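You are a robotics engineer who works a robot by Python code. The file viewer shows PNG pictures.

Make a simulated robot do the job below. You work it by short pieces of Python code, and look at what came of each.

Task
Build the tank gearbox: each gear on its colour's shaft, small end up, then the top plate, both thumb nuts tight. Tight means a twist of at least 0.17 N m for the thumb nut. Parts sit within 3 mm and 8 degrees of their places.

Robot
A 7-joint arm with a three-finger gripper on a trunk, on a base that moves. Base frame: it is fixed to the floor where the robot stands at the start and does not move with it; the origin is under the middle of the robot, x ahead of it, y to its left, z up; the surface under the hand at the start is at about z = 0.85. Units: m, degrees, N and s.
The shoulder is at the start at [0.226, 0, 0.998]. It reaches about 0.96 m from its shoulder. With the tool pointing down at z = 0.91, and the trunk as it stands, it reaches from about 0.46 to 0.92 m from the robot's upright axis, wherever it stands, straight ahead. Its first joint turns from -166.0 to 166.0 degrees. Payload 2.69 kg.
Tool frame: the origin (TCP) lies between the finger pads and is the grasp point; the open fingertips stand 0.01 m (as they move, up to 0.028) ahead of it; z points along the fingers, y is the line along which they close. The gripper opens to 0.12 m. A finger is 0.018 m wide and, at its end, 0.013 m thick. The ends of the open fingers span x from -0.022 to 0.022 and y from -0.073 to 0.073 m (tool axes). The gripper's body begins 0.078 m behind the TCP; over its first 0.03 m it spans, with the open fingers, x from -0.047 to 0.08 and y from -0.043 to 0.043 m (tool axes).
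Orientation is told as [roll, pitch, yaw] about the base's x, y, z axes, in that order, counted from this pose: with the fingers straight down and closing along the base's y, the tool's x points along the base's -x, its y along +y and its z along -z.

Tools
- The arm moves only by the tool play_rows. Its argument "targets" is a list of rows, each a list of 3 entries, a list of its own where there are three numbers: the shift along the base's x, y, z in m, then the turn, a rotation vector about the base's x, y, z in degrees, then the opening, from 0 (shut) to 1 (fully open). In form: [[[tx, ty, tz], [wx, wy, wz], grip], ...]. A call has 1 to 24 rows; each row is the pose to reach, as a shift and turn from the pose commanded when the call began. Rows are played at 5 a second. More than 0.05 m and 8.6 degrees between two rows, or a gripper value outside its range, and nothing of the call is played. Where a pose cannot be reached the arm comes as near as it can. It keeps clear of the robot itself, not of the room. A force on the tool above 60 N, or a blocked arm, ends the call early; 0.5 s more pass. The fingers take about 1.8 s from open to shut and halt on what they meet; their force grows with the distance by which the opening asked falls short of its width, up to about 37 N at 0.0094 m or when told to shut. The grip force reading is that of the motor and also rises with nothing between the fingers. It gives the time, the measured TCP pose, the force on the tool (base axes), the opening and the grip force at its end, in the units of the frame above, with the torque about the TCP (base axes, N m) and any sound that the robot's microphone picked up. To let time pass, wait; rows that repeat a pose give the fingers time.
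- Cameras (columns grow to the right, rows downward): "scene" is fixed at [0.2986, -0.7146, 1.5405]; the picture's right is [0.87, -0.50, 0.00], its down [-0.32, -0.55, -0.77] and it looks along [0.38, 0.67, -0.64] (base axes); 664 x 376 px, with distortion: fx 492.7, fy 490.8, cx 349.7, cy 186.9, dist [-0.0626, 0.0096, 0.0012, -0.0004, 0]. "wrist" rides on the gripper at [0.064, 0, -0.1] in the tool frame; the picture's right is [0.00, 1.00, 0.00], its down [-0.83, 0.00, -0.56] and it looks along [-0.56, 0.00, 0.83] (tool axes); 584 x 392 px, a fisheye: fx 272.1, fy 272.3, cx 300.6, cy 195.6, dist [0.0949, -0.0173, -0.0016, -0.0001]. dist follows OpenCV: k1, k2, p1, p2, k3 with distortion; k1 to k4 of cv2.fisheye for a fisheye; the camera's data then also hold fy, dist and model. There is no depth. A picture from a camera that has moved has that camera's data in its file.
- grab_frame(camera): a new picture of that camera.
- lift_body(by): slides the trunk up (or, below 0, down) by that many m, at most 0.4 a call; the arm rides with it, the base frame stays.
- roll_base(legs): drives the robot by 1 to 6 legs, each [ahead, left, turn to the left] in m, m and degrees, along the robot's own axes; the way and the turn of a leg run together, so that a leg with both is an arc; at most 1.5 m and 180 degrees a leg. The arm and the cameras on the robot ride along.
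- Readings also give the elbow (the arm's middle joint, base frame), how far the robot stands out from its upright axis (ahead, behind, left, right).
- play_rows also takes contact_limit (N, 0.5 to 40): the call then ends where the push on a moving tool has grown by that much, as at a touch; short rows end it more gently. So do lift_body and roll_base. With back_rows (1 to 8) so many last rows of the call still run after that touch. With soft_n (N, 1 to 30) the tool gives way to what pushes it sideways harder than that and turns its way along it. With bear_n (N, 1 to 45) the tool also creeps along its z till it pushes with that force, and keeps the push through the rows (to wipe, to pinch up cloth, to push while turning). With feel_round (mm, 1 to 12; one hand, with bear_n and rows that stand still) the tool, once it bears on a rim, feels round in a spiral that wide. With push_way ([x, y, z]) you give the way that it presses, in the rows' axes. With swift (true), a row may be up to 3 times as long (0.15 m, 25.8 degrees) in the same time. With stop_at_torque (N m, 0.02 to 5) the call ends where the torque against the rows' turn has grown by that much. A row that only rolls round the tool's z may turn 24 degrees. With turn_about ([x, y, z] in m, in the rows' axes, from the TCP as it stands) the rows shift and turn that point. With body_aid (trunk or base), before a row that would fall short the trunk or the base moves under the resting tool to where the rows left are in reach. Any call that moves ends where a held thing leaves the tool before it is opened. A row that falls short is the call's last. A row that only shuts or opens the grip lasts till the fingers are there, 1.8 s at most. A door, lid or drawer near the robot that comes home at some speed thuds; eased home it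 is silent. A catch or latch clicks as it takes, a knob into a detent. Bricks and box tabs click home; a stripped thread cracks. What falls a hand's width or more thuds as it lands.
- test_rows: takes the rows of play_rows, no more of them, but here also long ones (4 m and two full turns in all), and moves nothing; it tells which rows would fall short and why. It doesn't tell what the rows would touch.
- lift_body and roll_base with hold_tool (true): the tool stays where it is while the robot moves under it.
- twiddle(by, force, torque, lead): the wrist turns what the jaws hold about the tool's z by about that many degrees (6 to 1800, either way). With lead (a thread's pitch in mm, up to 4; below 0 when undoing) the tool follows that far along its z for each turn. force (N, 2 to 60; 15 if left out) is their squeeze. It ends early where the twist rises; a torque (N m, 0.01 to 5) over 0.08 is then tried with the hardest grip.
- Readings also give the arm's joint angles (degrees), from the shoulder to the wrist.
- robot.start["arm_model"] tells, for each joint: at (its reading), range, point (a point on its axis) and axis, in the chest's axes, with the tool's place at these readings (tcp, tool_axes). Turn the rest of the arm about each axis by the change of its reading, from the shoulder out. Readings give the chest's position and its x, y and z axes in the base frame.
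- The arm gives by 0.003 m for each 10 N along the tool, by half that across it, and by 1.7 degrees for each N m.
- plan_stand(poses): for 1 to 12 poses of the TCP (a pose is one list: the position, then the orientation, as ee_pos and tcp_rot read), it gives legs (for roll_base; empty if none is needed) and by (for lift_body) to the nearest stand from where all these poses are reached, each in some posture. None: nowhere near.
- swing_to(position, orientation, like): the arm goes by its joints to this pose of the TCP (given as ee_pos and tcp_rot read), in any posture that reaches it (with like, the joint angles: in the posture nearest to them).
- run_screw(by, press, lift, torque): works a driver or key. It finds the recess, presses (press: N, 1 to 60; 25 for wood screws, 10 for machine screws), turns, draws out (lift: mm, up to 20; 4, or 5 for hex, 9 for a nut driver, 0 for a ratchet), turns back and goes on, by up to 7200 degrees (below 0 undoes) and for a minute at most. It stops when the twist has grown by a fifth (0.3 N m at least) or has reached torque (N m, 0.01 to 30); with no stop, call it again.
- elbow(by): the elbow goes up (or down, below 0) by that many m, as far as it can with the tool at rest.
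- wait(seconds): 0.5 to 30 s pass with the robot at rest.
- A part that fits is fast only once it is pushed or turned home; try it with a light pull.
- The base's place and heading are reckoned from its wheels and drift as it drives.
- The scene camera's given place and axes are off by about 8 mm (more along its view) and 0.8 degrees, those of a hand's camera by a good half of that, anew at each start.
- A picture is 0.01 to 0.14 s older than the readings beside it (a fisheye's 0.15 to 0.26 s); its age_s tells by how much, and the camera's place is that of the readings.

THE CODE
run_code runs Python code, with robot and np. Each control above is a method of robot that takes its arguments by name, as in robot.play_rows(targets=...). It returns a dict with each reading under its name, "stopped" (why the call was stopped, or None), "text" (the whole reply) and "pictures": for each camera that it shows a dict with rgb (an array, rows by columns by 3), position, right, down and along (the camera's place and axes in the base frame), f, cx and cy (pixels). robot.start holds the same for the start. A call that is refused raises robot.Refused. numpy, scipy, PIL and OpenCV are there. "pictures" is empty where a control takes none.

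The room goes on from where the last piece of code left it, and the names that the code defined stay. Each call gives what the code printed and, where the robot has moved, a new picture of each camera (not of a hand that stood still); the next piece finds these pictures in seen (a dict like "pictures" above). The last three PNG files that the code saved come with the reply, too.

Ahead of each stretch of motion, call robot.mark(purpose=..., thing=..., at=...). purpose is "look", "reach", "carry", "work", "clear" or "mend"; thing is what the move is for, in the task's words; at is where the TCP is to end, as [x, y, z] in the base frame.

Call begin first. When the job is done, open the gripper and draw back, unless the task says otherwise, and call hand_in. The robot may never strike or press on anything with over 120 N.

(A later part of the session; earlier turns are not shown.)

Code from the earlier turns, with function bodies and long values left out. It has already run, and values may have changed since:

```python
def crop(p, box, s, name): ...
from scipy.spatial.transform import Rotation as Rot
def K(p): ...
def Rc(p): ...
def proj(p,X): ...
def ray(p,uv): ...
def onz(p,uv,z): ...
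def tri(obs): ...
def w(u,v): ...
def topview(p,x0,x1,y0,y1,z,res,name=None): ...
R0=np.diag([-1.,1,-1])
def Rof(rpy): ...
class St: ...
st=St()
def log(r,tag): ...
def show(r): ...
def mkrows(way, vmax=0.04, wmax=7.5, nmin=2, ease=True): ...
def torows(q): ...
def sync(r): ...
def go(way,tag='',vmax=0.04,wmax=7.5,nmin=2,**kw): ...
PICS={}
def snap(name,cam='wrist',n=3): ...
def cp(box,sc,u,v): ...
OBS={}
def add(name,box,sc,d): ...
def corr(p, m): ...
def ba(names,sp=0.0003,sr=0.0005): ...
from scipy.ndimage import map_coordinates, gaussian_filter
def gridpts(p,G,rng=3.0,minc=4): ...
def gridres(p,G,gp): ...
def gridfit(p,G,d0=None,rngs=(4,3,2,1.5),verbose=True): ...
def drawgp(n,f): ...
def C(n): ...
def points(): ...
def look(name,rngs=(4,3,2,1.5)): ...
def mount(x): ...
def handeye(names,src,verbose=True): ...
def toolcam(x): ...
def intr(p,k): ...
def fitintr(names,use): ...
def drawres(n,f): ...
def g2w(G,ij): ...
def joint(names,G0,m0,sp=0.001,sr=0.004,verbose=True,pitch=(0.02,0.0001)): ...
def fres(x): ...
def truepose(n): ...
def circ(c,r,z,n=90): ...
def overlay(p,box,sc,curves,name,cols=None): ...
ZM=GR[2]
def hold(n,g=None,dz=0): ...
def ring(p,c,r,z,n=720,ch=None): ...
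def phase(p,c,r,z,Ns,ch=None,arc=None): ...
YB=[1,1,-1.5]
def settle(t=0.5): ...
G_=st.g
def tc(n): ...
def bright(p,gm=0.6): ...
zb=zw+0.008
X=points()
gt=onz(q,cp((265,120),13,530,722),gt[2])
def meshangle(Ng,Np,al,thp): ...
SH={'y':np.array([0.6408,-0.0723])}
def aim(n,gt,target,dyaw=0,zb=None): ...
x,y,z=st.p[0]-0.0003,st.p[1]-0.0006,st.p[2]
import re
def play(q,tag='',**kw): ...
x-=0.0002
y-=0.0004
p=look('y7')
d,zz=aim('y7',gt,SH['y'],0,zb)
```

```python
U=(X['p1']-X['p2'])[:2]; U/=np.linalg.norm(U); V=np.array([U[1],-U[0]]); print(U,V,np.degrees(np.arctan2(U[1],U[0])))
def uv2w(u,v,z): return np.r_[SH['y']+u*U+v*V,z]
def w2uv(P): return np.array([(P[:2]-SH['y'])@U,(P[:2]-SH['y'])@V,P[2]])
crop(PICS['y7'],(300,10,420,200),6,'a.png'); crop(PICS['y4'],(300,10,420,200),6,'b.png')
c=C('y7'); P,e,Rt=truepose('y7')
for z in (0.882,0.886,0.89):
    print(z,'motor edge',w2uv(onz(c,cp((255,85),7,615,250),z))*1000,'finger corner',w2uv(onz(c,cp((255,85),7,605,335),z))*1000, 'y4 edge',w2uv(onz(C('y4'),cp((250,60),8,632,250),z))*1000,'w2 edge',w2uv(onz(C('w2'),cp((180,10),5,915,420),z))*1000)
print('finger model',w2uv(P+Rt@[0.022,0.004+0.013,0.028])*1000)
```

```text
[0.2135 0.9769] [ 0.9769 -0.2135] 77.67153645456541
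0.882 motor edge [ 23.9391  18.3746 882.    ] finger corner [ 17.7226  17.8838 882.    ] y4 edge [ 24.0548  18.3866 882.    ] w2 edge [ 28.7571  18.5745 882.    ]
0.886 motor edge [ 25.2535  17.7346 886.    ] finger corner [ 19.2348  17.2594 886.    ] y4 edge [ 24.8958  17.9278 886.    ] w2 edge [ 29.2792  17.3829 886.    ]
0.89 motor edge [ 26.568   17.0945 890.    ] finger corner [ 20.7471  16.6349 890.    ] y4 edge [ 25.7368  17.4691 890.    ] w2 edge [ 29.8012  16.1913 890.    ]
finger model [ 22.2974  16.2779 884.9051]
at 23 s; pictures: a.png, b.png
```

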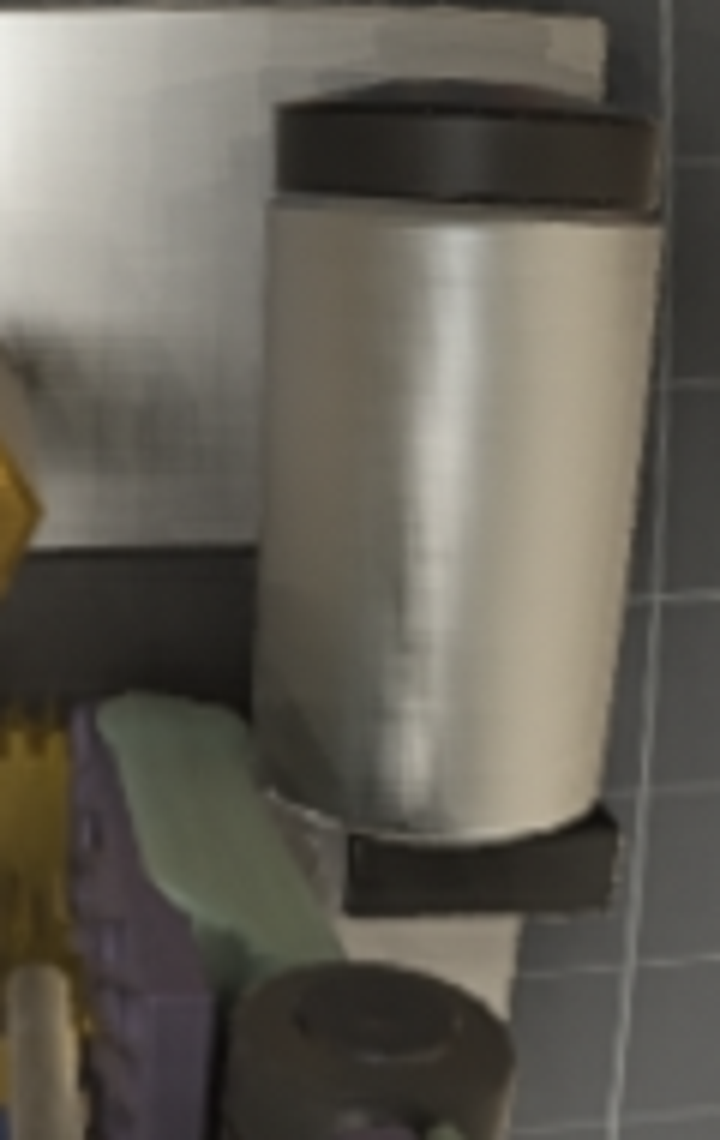

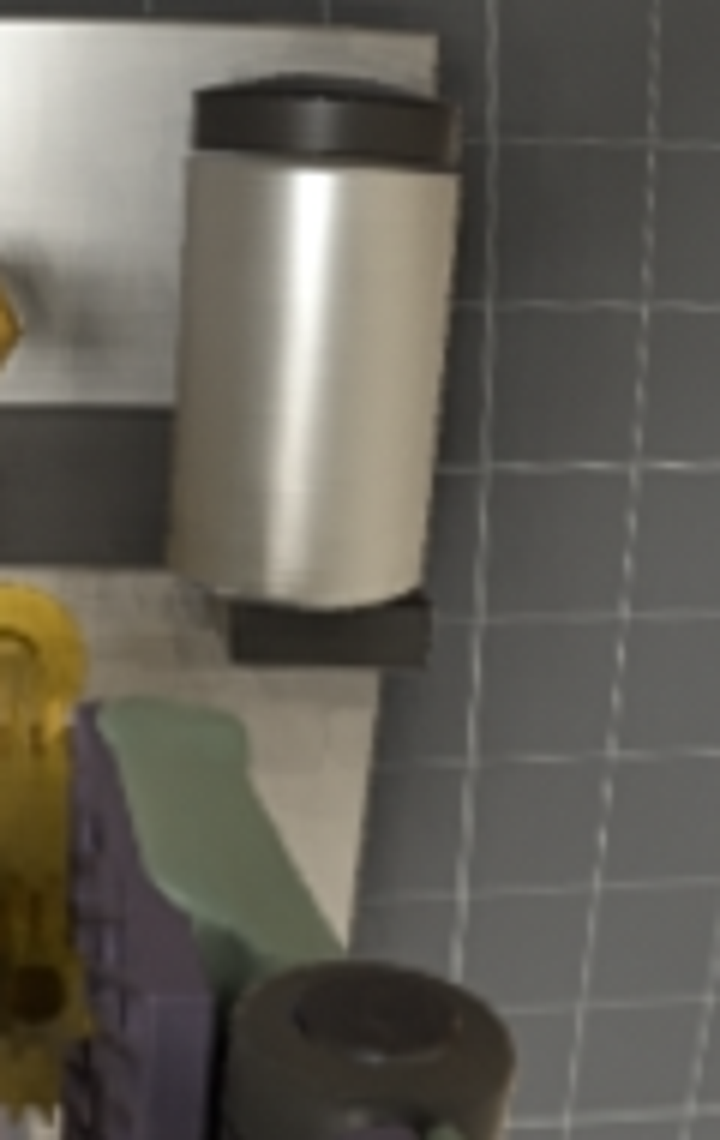

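```python
def about(gt,yaw):
    # commanded TCP that keeps the tool point gt in place at a new yaw
    Ra=Rof(st.e).as_matrix()@R0; Rb=Rof([st.e[0],st.e[1],yaw]).as_matrix()@R0; g0=np.r_[gt[:2],0]
    return st.p+Ra@g0-Rb@g0
robot.mark(purpose="work",thing="yellow gear",at=[float(a) for a in st.p])
print(st.p)
r=go([(about(gt,-93.5),-93.5,G_)],'turn yellow',wmax=2.5,stop_at_torque=0.09); settle()
p=look('y8'); d,zz=aim('y8',gt,SH['y'],0,zb)
crop(bright(p),(255,85,375,215),8,'a.png')
```

```text
[ 0.6371 -0.0709  0.909 ]
log 16 turn yellow
{'t': 24.4, 'ee_pos': [0.6381, -0.0715, 0.909], 'tcp_rot': [0.1, 0.0, -93.6], 'contact_force': [-0.5, -0.9, 2.7], 'moment': [0.01, 0.0, 0.02], 'finger_gap': 0.0081, 'grip_force': 11.7, 'joint angles': [70.9, 106.5, -77.3, 115.8, -69.7, 93.7, -38.9], 'stopped': None}
mean force [0.43, -0.01, 2.65] [0.6381, -0.0715, 0.909] 0.0081 11.1
y8 tcp [ 0.6381 -0.0715  0.909 ] [  0.1   0.  -93.5] mount [ 0.0649 -0.0006 -0.1007] [ 0.0037  1.     -0.0003 -0.8311  0.0029 -0.556  -0.556   0.0023  0.8312]
n 833 rms 0.171 d [-0.7795 -0.8644  1.8187  1.2045  8.9693  5.2717]
true [ 0.6392 -0.0712  0.9129] [  0.0667   0.0191 -93.6573] bottom [ 0.6407 -0.0726  0.8747] off mm [0.0885 0.2722]
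at 25 s; pictures: scene, wrist, a.png
```

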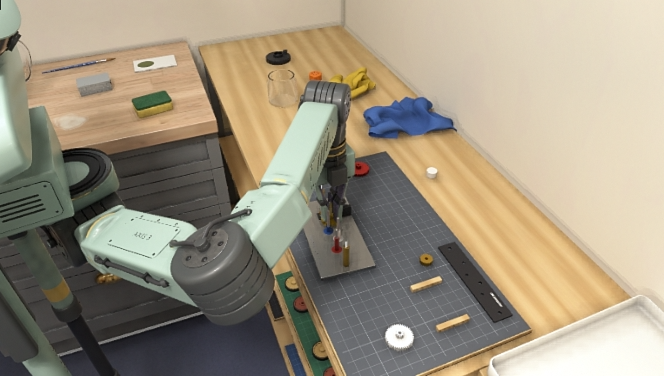

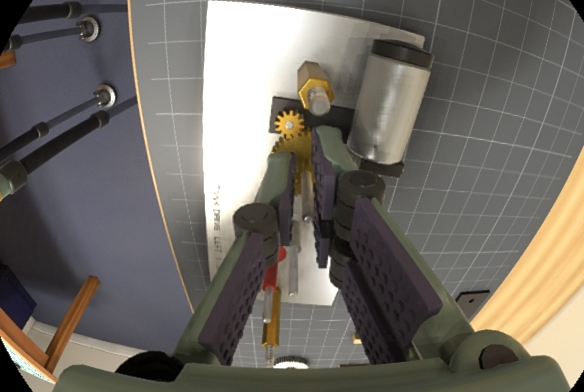

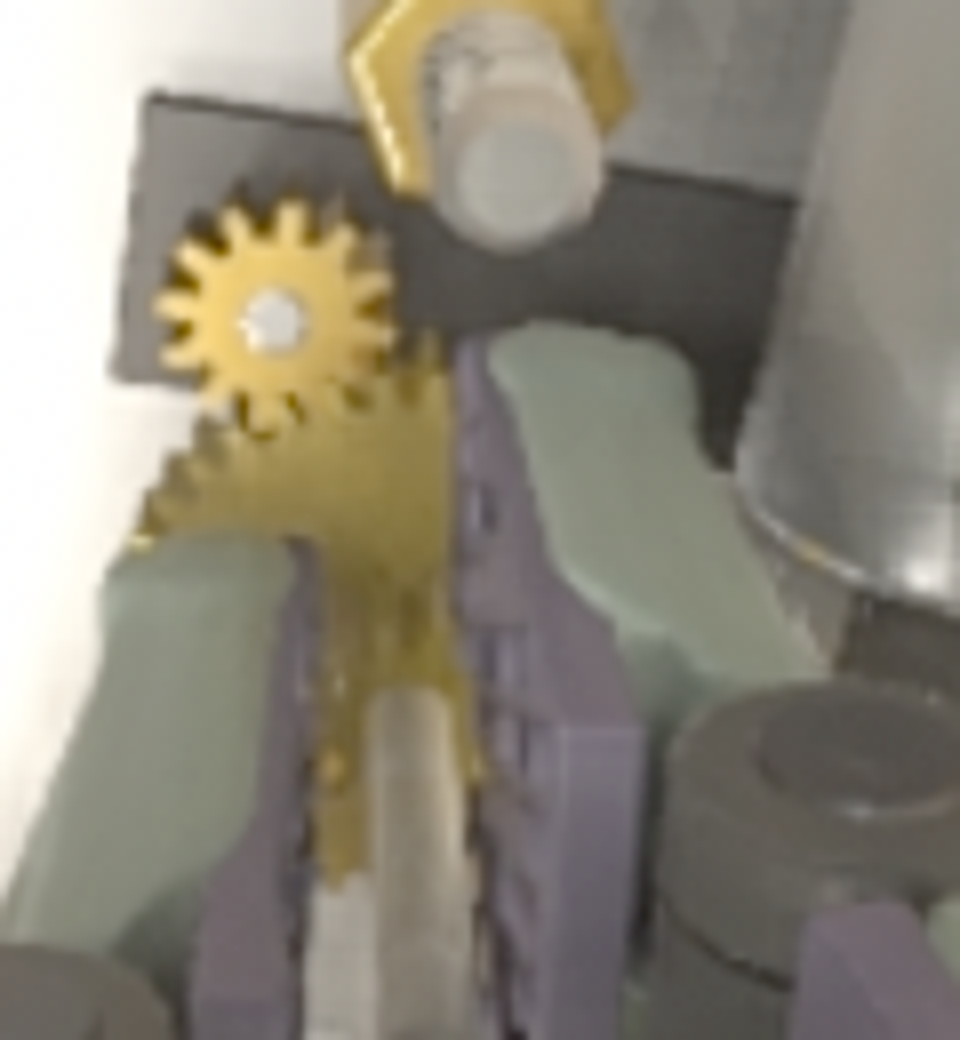

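```python
robot.mark(purpose="clear",thing="yellow gear",at=[float(st.p[0]),float(st.p[1]),0.972])
x,y,z=st.p
q=np.vstack([hold(1,0.113)]); r=play(q,'release yellow')
r=go([((x,y,z+0.012),-93.5,0.113),((x,y,z+0.028),-93.5,0.16),((x+0.001,y+0.002,0.972),-95,0.25)],'lift',vmax=0.014)
p=look('y9')
SH['b']=np.array([0.6245,-0.0926]); SH['w']=np.array([0.6311,-0.1198]); SH['r']=np.array([0.6140,-0.1448])
gb=onz(C('w1'),OBS[('w1','gblue')],ZM+0.0168); print(gb)
BL=[-1,0,1.]
print([phase(C('w1'),gb,r_,ZM+0.008,range(30,52),[0.3,0.3,0.5]) for r_ in (0.0195,0.020,0.0205)])
overlay(C('w1'),(390,90,445,145),16,[circ(gb,0.021,ZM+0.008),circ(gb,0.0067,gb[2])],'b.png')
overlay(bright(p,0.8),(255,65,355,185),9,[circ(SH['y'],0.019,0.8823),circ(SH['y'],0.0067,0.891),circ(SH['y'],0.0023,0.925),circ(X['pin'],0.007,0.8825)],'a.png')
```

```text
log 18 release yellow
{'t': 25.5, 'ee_pos': [0.6374, -0.072, 0.9099], 'tcp_rot': [0.0, 0.0, -93.5], 'contact_force': [-1.3, 0.7, 1.6], 'moment': [-0.03, 0.07, -0.01], 'finger_gap': 0.0141, 'grip_force': 0.2, 'joint angles': [70.9, 106.5, -77.3, 115.8, -69.6, 93.8, -39.0], 'stopped': None}
log 19 lift
{'t': 27.7, 'ee_pos': [0.639, -0.0679, 0.9718], 'tcp_rot': [0.2, 0.2, -94.8], 'contact_force': [0.1, 0.1, 0.0], 'moment': [-0.01, 0.01, 0.01], 'finger_gap': 0.0294, 'grip_force': 0.0, 'joint angles': [70.1, 110.8, -71.4, 110.9, -63.8, 98.5, -39.0], 'stopped': None}
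y9 tcp [ 0.639  -0.0679  0.9718] [  0.2   0.2 -94.8] mount [ 0.065  -0.001  -0.1008] [ 0.005   1.      0.0005 -0.8308  0.0044 -0.5566 -0.5566  0.0024  0.8308]
n 961 rms 0.169 d [-0.4662 -0.8052  2.1071  0.3138  9.5609  5.9905]
[0.7046 0.086  0.8786]
[(40, np.float64(0.42), np.float64(4.6)), (40, np.float64(0.44), np.float64(5.3)), (40, np.float64(0.43), np.float64(5.0))]
at 28 s; pictures: scene, wrist, b.png, a.png
```

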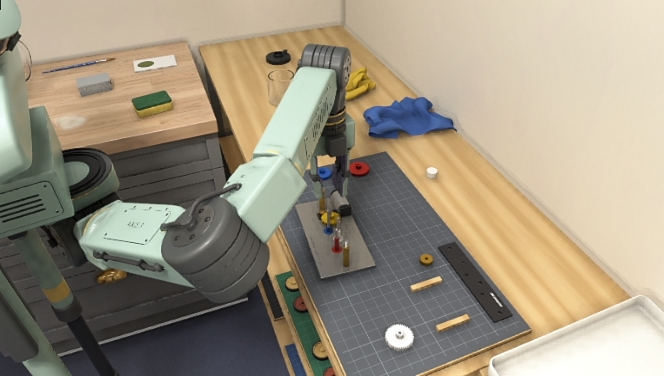

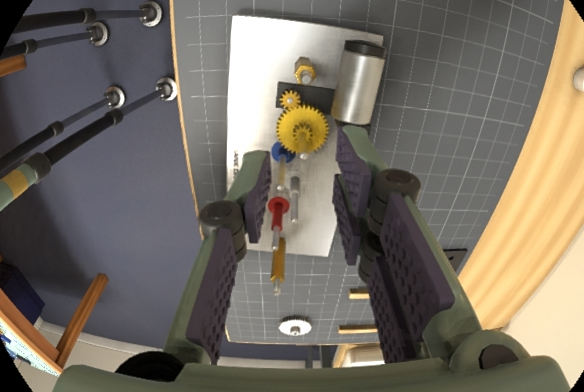

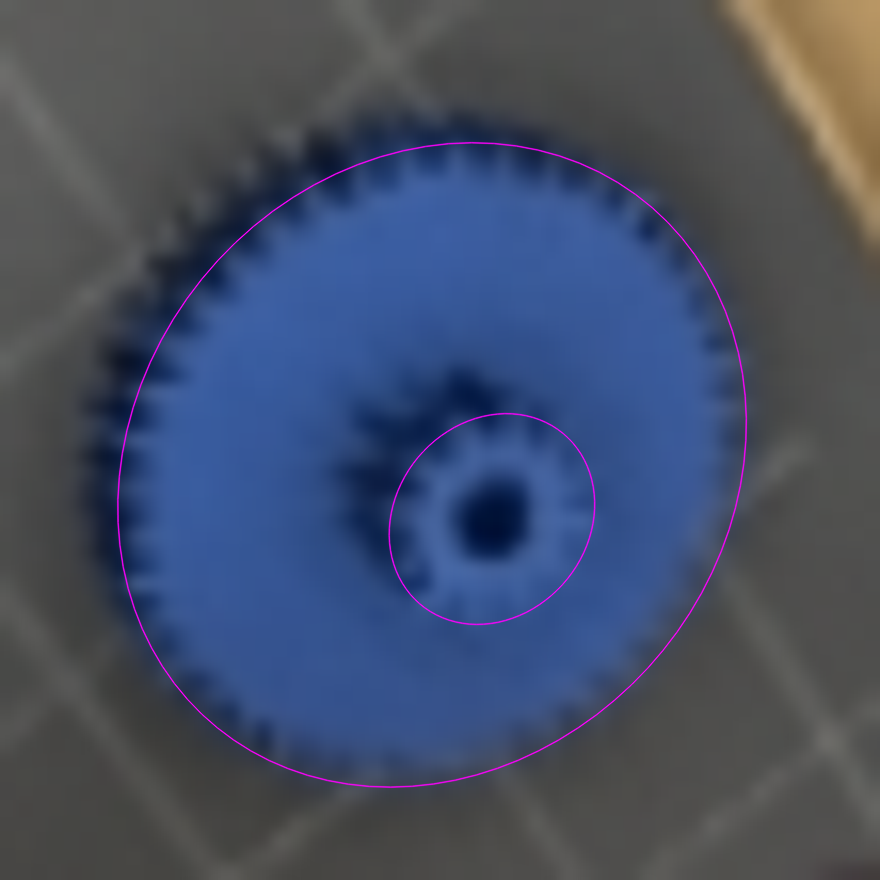

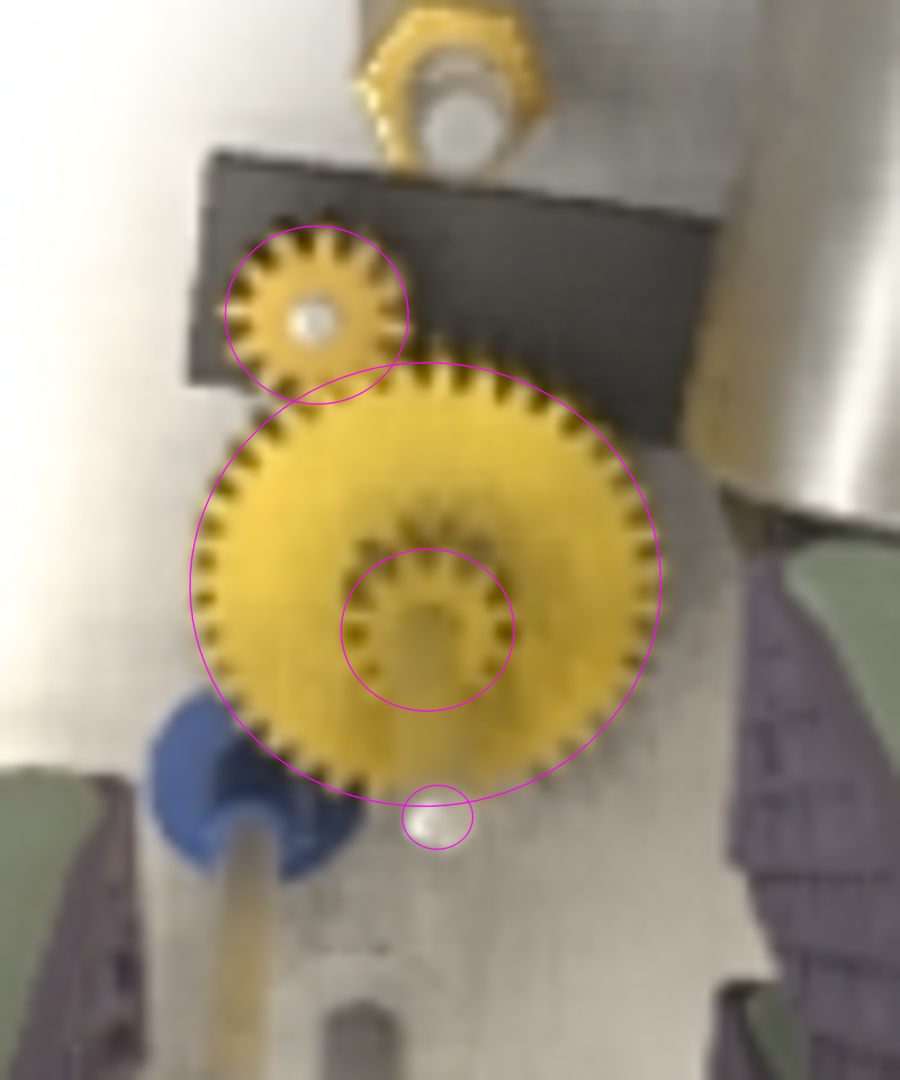

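```python
c=C('y9'); phy=phase(c,SH['y'],0.0057,0.891,[12]); print(phy,phase(c,SH['y'],0.018,0.8823,[36],YB))
def ang(a,b): d=b[:2]-a[:2]; return np.degrees(np.arctan2(d[1],d[0]))
need=meshangle(40,12,ang(SH['b'],SH['y']),phy[1]); print('need',need)
turn=(need-0.43+4.5)%9-4.5; yawg=-105-turn; print('turn',turn,'grasp yaw',yawg)
robot.mark(purpose="reach",thing="blue gear",at=[0.7035,0.086,0.889])
r=go([((0.668,0.0,0.972),(yawg-95)/2,0.4),((0.698,0.072,0.945),yawg,0.45),((0.7032,0.0855,0.912),yawg,0.45)],'over blue',vmax=0.03); settle()
p=look('b0'); P,e,Rt=truepose('b0'); print(P,e,(P-st.p)*1000)
overlay(p,(245,100,365,200),9,[circ(gb,0.021,ZM+0.008),circ(gb,0.0067,gb[2]),circ(gb,0.0025,gb[2])],'a.png')
```

```text
(12, np.float64(11.36), np.float64(7.9)) (36, np.float64(1.51), np.float64(12.5))
need 4.700204099396089
turn 4.270204099396089 grasp yaw -109.2702040993961
log 20 over blue
{'t': 30.1, 'ee_pos': [0.7057, 0.0868, 0.9123], 'tcp_rot': [0.0, 0.0, -109.3], 'contact_force': [-0.7, -0.1, -0.2], 'moment': [-0.01, 0.03, 0.02], 'finger_gap': 0.0535, 'grip_force': 0.0, 'joint angles': [43.6, 110.5, -84.4, 101.8, -68.8, 91.0, -11.3], 'stopped': None}
mean force [-0.28, -0.44, -0.08] [0.7057, 0.0867, 0.9125] 0.0535 0.0
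b0 tcp [0.7057 0.0867 0.9125] [   0.     0.1 -109.3] mount [ 0.0644 -0.0003 -0.1002] [ 0.0035  1.      0.0004 -0.8308  0.0031 -0.5566 -0.5566  0.0016  0.8308]
n 565 rms 0.195 d [-0.705  -1.4453  1.4326  1.3719  9.3927  6.1944]
[0.7072 0.0867 0.9159] [  -0.0234    0.0911 -109.5008] [4.0005 1.1709 3.898 ]
at 31 s; pictures: scene, wrist, a.png
```

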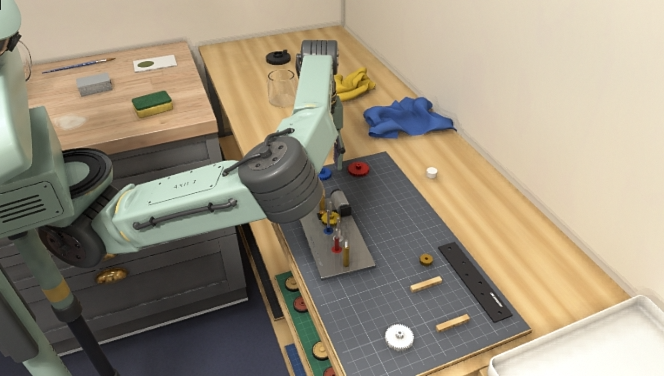

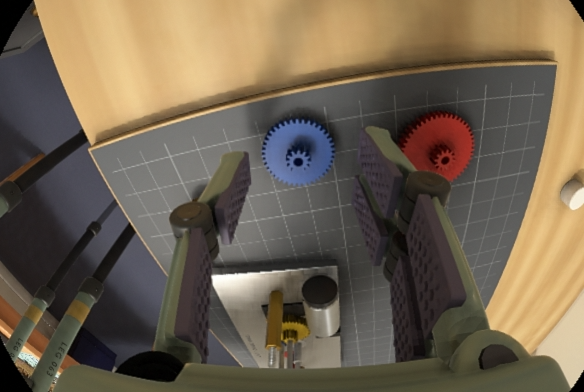

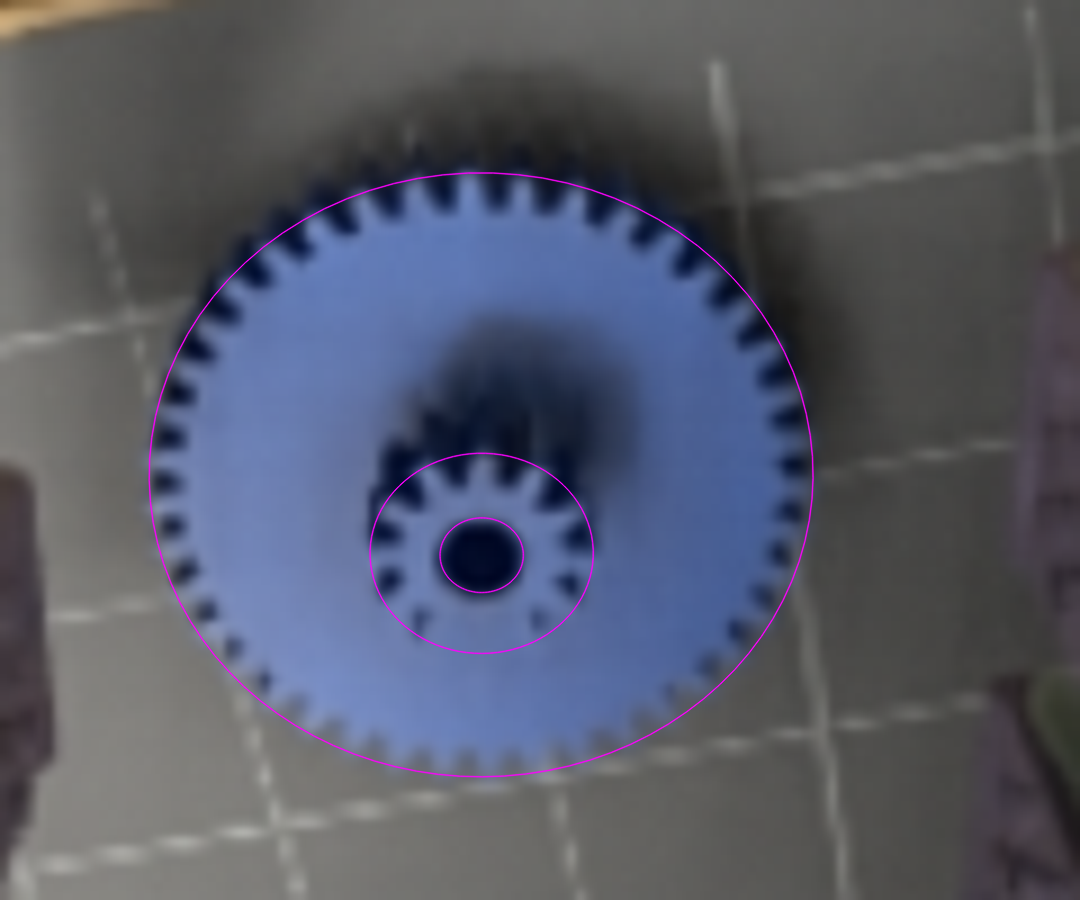

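```python
phb=phase(p,gb,0.020,ZM+0.008,[40]); phbp=phase(p,gb,0.0057,gb[2],[12]); print(phb,phbp)
gr=onz(p,(445.5,159.5),gb[2]); print('red',gr)
overlay(p,(395,100,485,190),10,[circ(gr,0.025,ZM+0.008),circ(gr,0.0067,gb[2]),circ(gr,0.0025,gb[2])],'b.png')
t=st.p+np.r_[gb[:2]-P[:2],0.8926-P[2]]
r=go([((t[0],t[1],t[2]+0.014),yawg,0.45),(t,yawg,0.41)],'down blue',vmax=0.006,contact_limit=4)
if not r['stopped']:
    r=play(hold(3,0.285),'grip blue')
    p=look('b1'); P,e,Rt=truepose('b1'); print(P,e,(P-st.p)*1000)
    overlay(p,(245,120,365,220),9,[circ(gb,0.021,ZM+0.008),circ(gb,0.0067,gb[2]),circ(gb,0.0025,gb[2])],'a.png')
```

```text
(40, np.float64(0.59), np.float64(16.4)) (12, np.float64(9.6), np.float64(15.1))
red [0.786  0.0601 0.8786]
log 22 down blue
{'t': 32.2, 'ee_pos': [0.7006, 0.0861, 0.8903], 'tcp_rot': [0.0, 0.0, -109.3], 'contact_force': [0.3, -0.2, 0.0], 'moment': [0.04, 0.0, 0.0], 'finger_gap': 0.0486, 'grip_force': 0.1, 'joint angles': [44.1, 109.0, -86.1, 103.9, -70.6, 89.0, -10.3], 'stopped': None}
log 23 grip blue
{'t': 33.4, 'ee_pos': [0.7005, 0.0861, 0.8902], 'tcp_rot': [0.0, 0.0, -109.3], 'contact_force': [-0.4, 0.0, -0.1], 'moment': [0.01, 0.03, 0.0], 'finger_gap': 0.0378, 'grip_force': 14.0, 'joint angles': [44.1, 109.0, -86.1, 103.9, -70.6, 89.0, -10.3], 'stopped': None}
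b1 tcp [0.7005 0.0861 0.8902] [   0.     0.  -109.3] mount [ 0.0643  0.0007 -0.0991] [ 0.0019  1.      0.0001 -0.8318  0.0016 -0.555  -0.555   0.001   0.8318]
n 510 rms 0.198 d [ 0.2208 -1.9111  1.3651  0.7382 10.2172  5.1843]
[0.704  0.0859 0.8922] [   0.0029    0.0627 -109.5178] [3.4023 1.1253 3.5263]
at 33 s; pictures: scene, wrist, b.png, a.png
```

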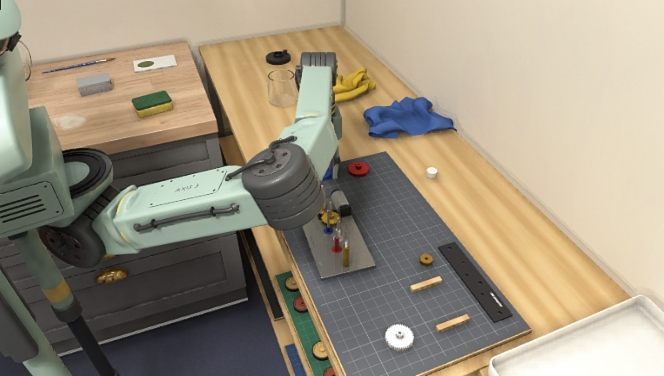

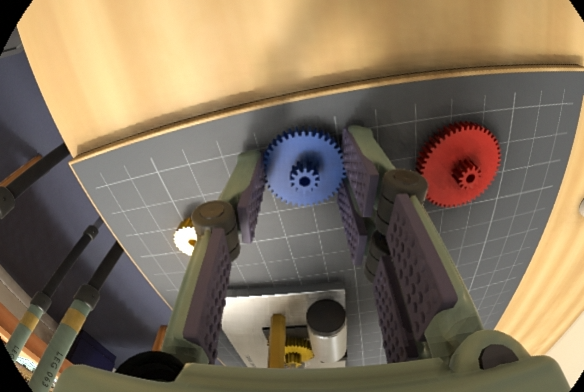

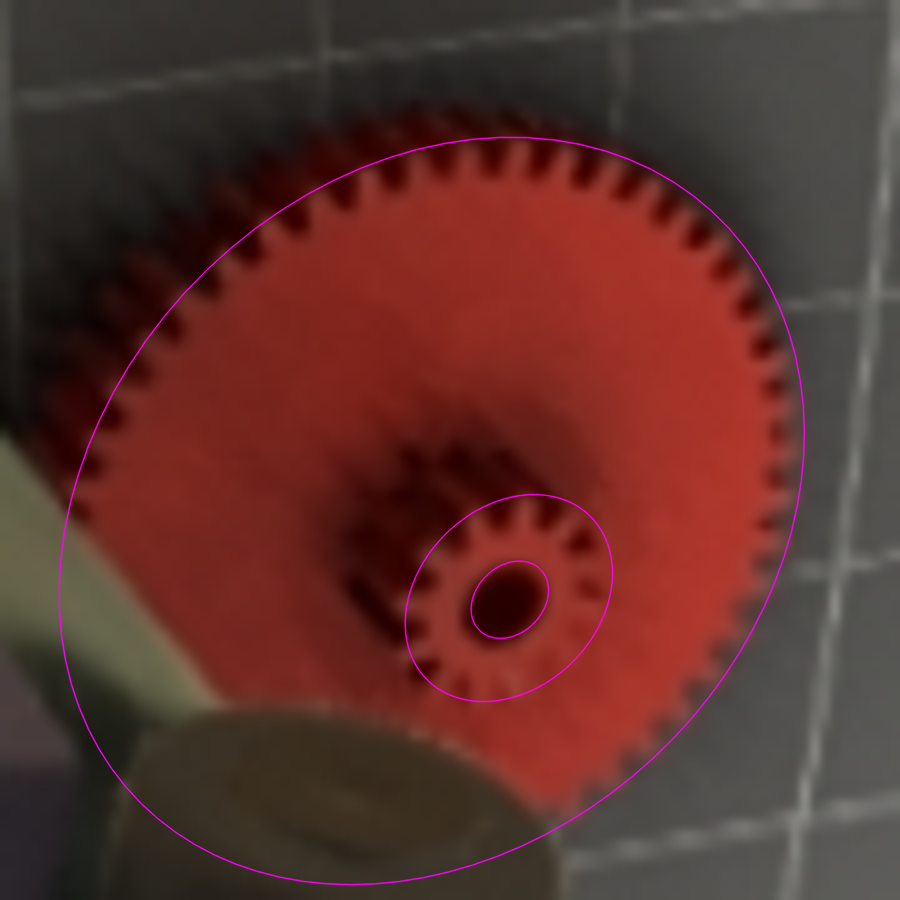

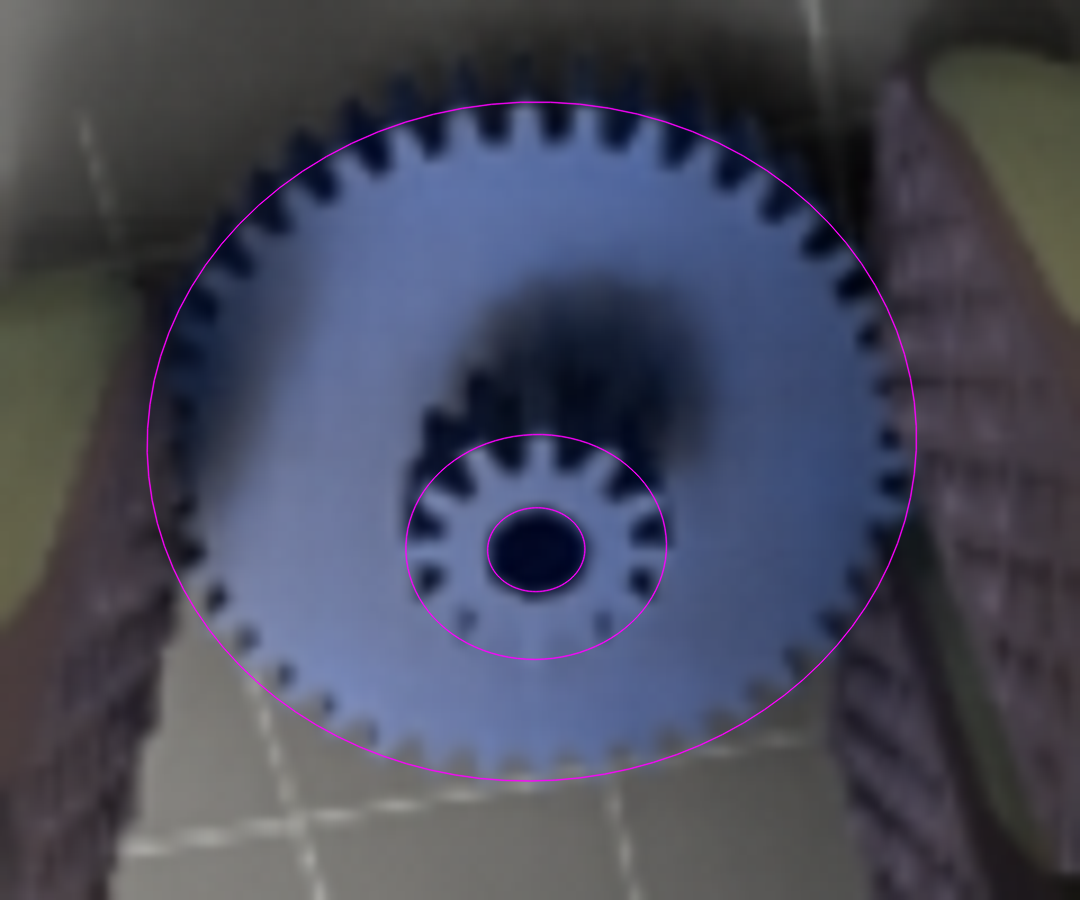

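```python
def fitgear(p,c0,R,N,zw,zp,sgn=1):
    # centre from the pinion top's dark bore and from the tooth ring, in p's frame
    pass
def bore(p,c0,z,r=0.0025):
    # centre of a dark round hole near c0 at height z
    im=p['rgb'].astype(float).max(2); c=np.array(c0[:2],float)
    for it in range(4):
        gx,gy=np.meshgrid(np.linspace(-1.6*r,1.6*r,41),np.linspace(-1.6*r,1.6*r,41)); rr=np.hypot(gx,gy)
        uv=proj(p,np.c_[c[0]+gx.ravel(),c[1]+gy.ravel(),np.full(gx.size,z)]); v=map_coordinates(im,[uv[:,1],uv[:,0]],order=1).reshape(gx.shape)
        lo=np.median(v[rr<0.5*r]); hi=np.percentile(v[(rr>1.3*r)&(rr<1.6*r)],25)
        wv=np.clip((hi-0.15*(hi-lo)-v)/(0.7*(hi-lo)),0,1)*(rr<1.5*r); c+=np.array([np.sum(wv*gx),np.sum(wv*gy)])/wv.sum()
    return np.r_[c,z]
gt=Rt.T@(bore(p,gb,gb[2])-P); zb=P[2]-ZM; print(gt,zb)
print('red',bore(p,gr,gr[2]),bore(C('b0'),gr,gr[2])); crop(p,(410,110,510,215),9,'b.png')
robot.mark(purpose="carry",thing="blue gear",at=[0.622,-0.0926,0.911])
G_=st.g; Rn=Rof([0,0,-105.2]).as_matrix()@R0; t=SH['b']-(Rn@np.r_[gt[:2],0])[:2]-[0.0023,0.0003]
r=go([((0.698,0.08,0.935),-109,G_),((0.668,0.02,0.976),-107,G_),((0.632,-0.065,0.976),-105.2,G_),((t[0],t[1],0.9585),-105,G_)],'carry blue',vmax=0.03); settle()
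p=look('b2'); q=tc('b2'); gt=bore(q,gt,gt[2]); print(gt)
d,zz=aim('b2',gt,SH['b'],0,zb); P,e,Rt=truepose('b2'); gw=P+Rt@gt
print('phase',phase(p,gw,0.020,gw[2]-0.0088,[40],BL),phase(p,gw,0.0057,gw[2],[12]),'need',need)
overlay(p,(245,90,365,220),8,[circ(gw,0.021,gw[2]-0.0088),circ(gw,0.0025,gw[2]),circ(SH['y'],0.0067,0.891),circ(SH['y'],0.0023,0.925)],'a.png')
```

```text
[-0.      0.0006  0.0136] 0.030379987201869407
red [0.7855 0.0598 0.8786] [0.7855 0.0598 0.8786]
log 24 carry blue
{'t': 36.0, 'ee_pos': [0.6217, -0.0915, 0.958], 'tcp_rot': [0.1, -0.1, -105.1], 'contact_force': [-0.7, -0.1, 0.3], 'moment': [0.02, 0.02, 0.02], 'finger_gap': 0.0378, 'grip_force': 13.5, 'joint angles': [74.2, 107.6, -70.4, 114.2, -65.8, 99.7, -29.9], 'stopped': None}
mean force [0.62, -0.07, -0.2] [0.622, -0.0911, 0.9582] 0.0378 13.1
b2 tcp [ 0.622  -0.0911  0.9582] [   0.1   -0.1 -105.1] mount [ 0.064   0.     -0.0993] [ 0.0061  1.      0.0018 -0.8313  0.0061 -0.5557 -0.5557  0.0018  0.8314]
n 880 rms 0.142 d [-0.7979 -0.8948  0.7021  0.3421 10.1863  7.9915]
[-0.0001  0.0007  0.0136]
true [ 0.6238 -0.0915  0.9616] [   0.09     -0.1089 -105.2108] bottom [ 0.6244 -0.0918  0.9313] off mm [ 0.0624 -0.7507]
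phase (40, np.float64(-4.18), np.float64(4.0)) (12, np.float64(13.72), np.float64(10.4)) need 4.700204099396089
at 36 s; pictures: scene, wrist, b.png, a.png
```

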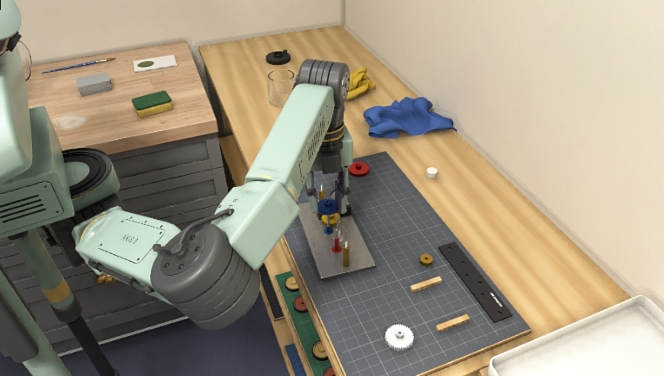

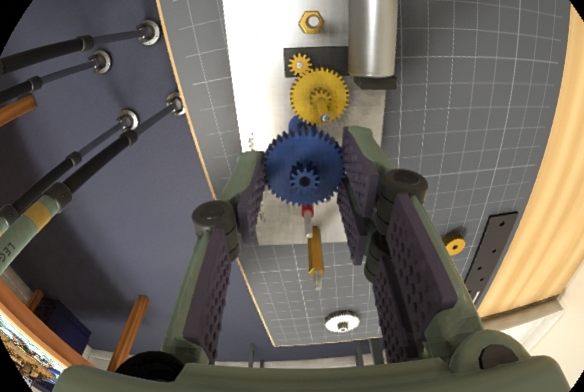

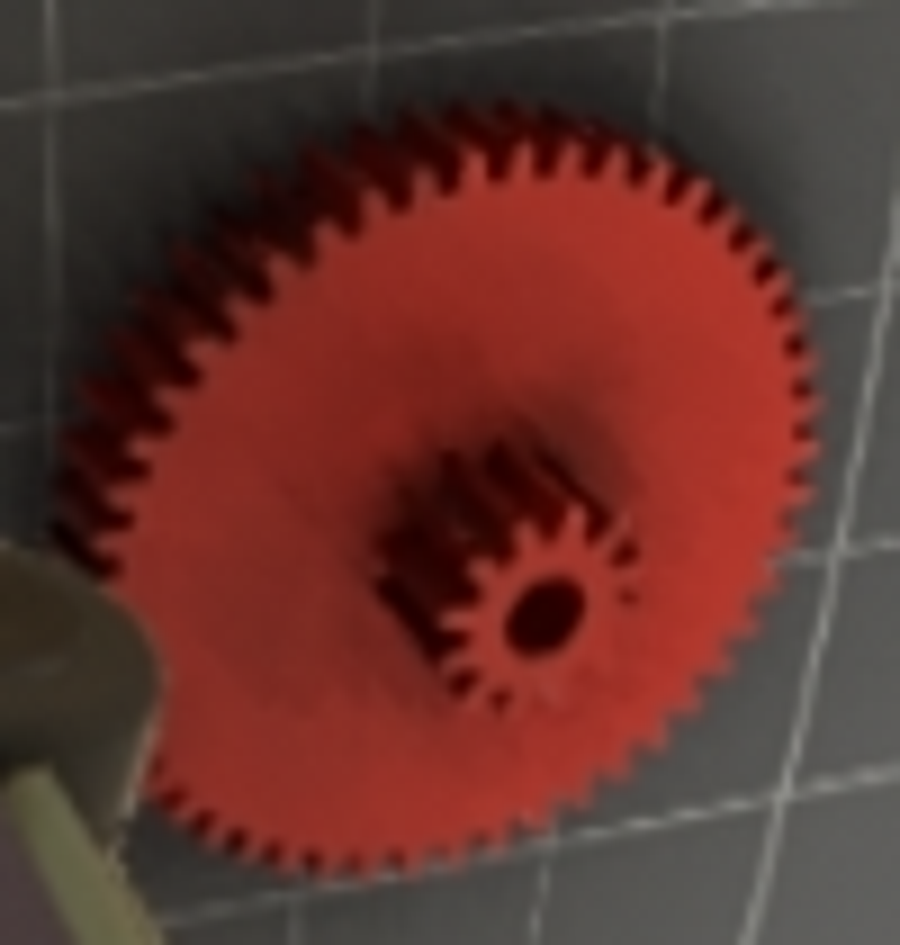

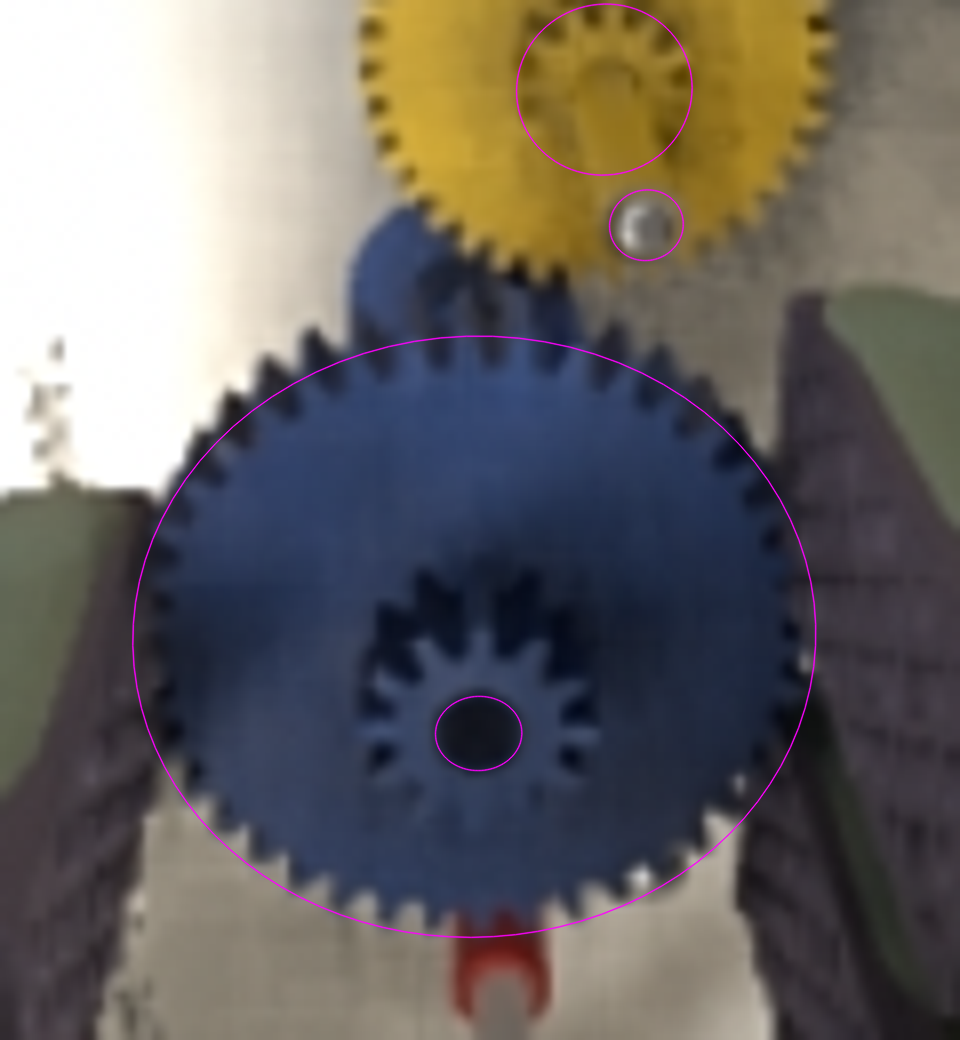

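```python
x,y,z=st.p[0]+0.0000,st.p[1]-0.0009,st.p[2]
r=go([((x,y,z-0.003),-105,G_),((x,y,z-0.052),-105,G_)],'seat blue',vmax=0.004,contact_limit=6); settle()
p=look('b3'); d,zz=aim('b3',gt,SH['b'],0,zb); print(bore(tc('b3'),gt,gt[2]))
crop(bright(p,0.8),(245,90,365,240),7,'a.png')
```

```text
log 26 seat blue
{'t': 40.1, 'ee_pos': [0.6222, -0.0915, 0.9121], 'tcp_rot': [0.1, -0.1, -105.1], 'contact_force': [0.0, -0.1, 0.7], 'moment': [0.02, -0.04, -0.02], 'finger_gap': 0.0378, 'grip_force': 13.4, 'joint angles': [74.7, 104.4, -75.0, 117.7, -70.4, 96.1, -29.0], 'stopped': "stopped in row 16: the force on the tool changed by as much as was asked; the commanded pose now lies on the row's line, as far along as the tool got"}
mean force [0.91, 1.21, -0.28] [0.6222, -0.0916, 0.9121] 0.0378 13.1
b3 tcp [ 0.6222 -0.0916  0.9121] [   0.1    0.  -105. ] mount [ 0.0636 -0.0002 -0.0989] [ 0.004   1.     -0.0015 -0.8319  0.0025 -0.5549 -0.5549  0.0034  0.8319]
n 788 rms 0.137 d [-0.4937 -0.8476  0.8858 -2.1979  7.2223  5.8047]
true [ 0.6237 -0.0927  0.9151] [   0.0688   -0.0974 -105.2221] bottom [ 0.6243 -0.093   0.8847] off mm [0.1502 0.4222]
[-0.0012 -0.0006  0.0136]
at 41 s; pictures: scene, wrist, a.png
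```

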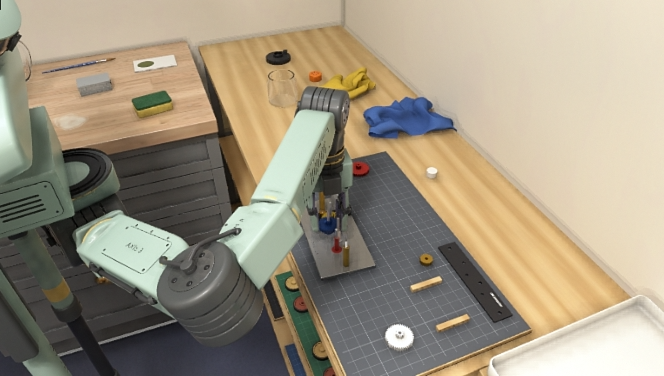

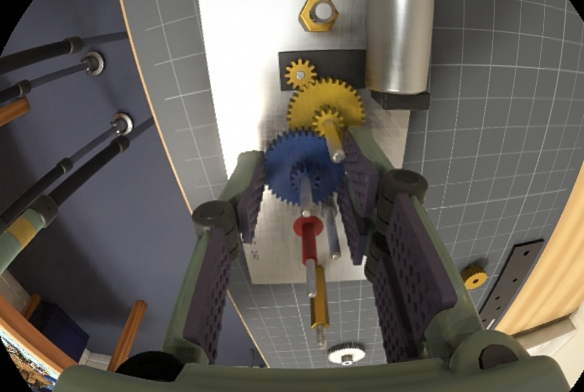

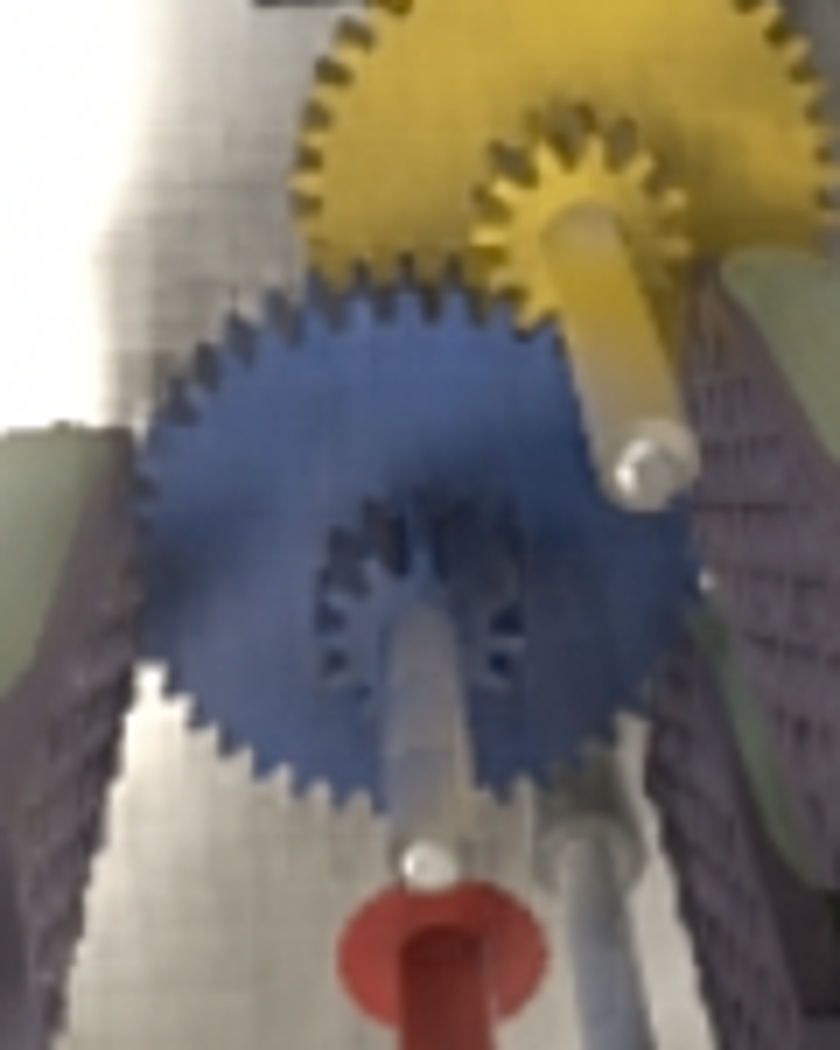

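```python
print(tri([(C('w3'),cp((180,0),5,462,512)),(C('w2'),cp((180,10),5,517,998)),(C('b2'),cp((245,90),8,502,990)),(C('w1'),cp((150,90),6,362,882))]))
P,e,Rt=truepose('b3'); gw=P+Rt@gt; phbp=phase(p,gw,0.0057,gw[2],[12],arc=(75,110)); print(phbp)
gwh=onz(C('y0'),OBS[('y0','gwhite')],gb[2])
for n in ['y0','y2','w3']: print(n,bore(C(n),gwh,gb[2]))
gwh=bore(C('y2'),gwh,gb[2])
for n in ['y0','y2']: print([phase(C(n),gwh,r_,ZM+0.008,range(36,54),arc=(80,70)) for r_ in (0.0215,0.022)])
overlay(C('y2'),(270,255,350,320),12,[circ(gwh,0.023,ZM+0.008),circ(gwh,0.0067,gb[2])],'a.png')
overlay(C('w2'),(280,110,335,245),8,[circ(SH['b'],0.004,0.8845),circ(SH['w'],0.004,0.8945),circ(SH['r'],0.004,0.9045)],'b.png')
```

```text
(array([ 0.614 , -0.1449,  0.902 ]), [array([ 0.5, -0.3]), array([-0.2,  0.2]), array([-0.2, -0.2]), array([-0.1,  0. ])])
(12, np.float64(13.67), np.float64(7.0))
y0 [ 0.6088 -0.3616  0.8786]
y2 [ 0.6089 -0.3618  0.8786]
w3 [ 0.6088 -0.3619  0.8786]
[(44, np.float64(2.37), np.float64(17.6)), (44, np.float64(2.35), np.float64(26.6))]
[(44, np.float64(2.36), np.float64(16.9)), (44, np.float64(2.35), np.float64(25.4))]
at 41 s; pictures: a.png, b.png
```

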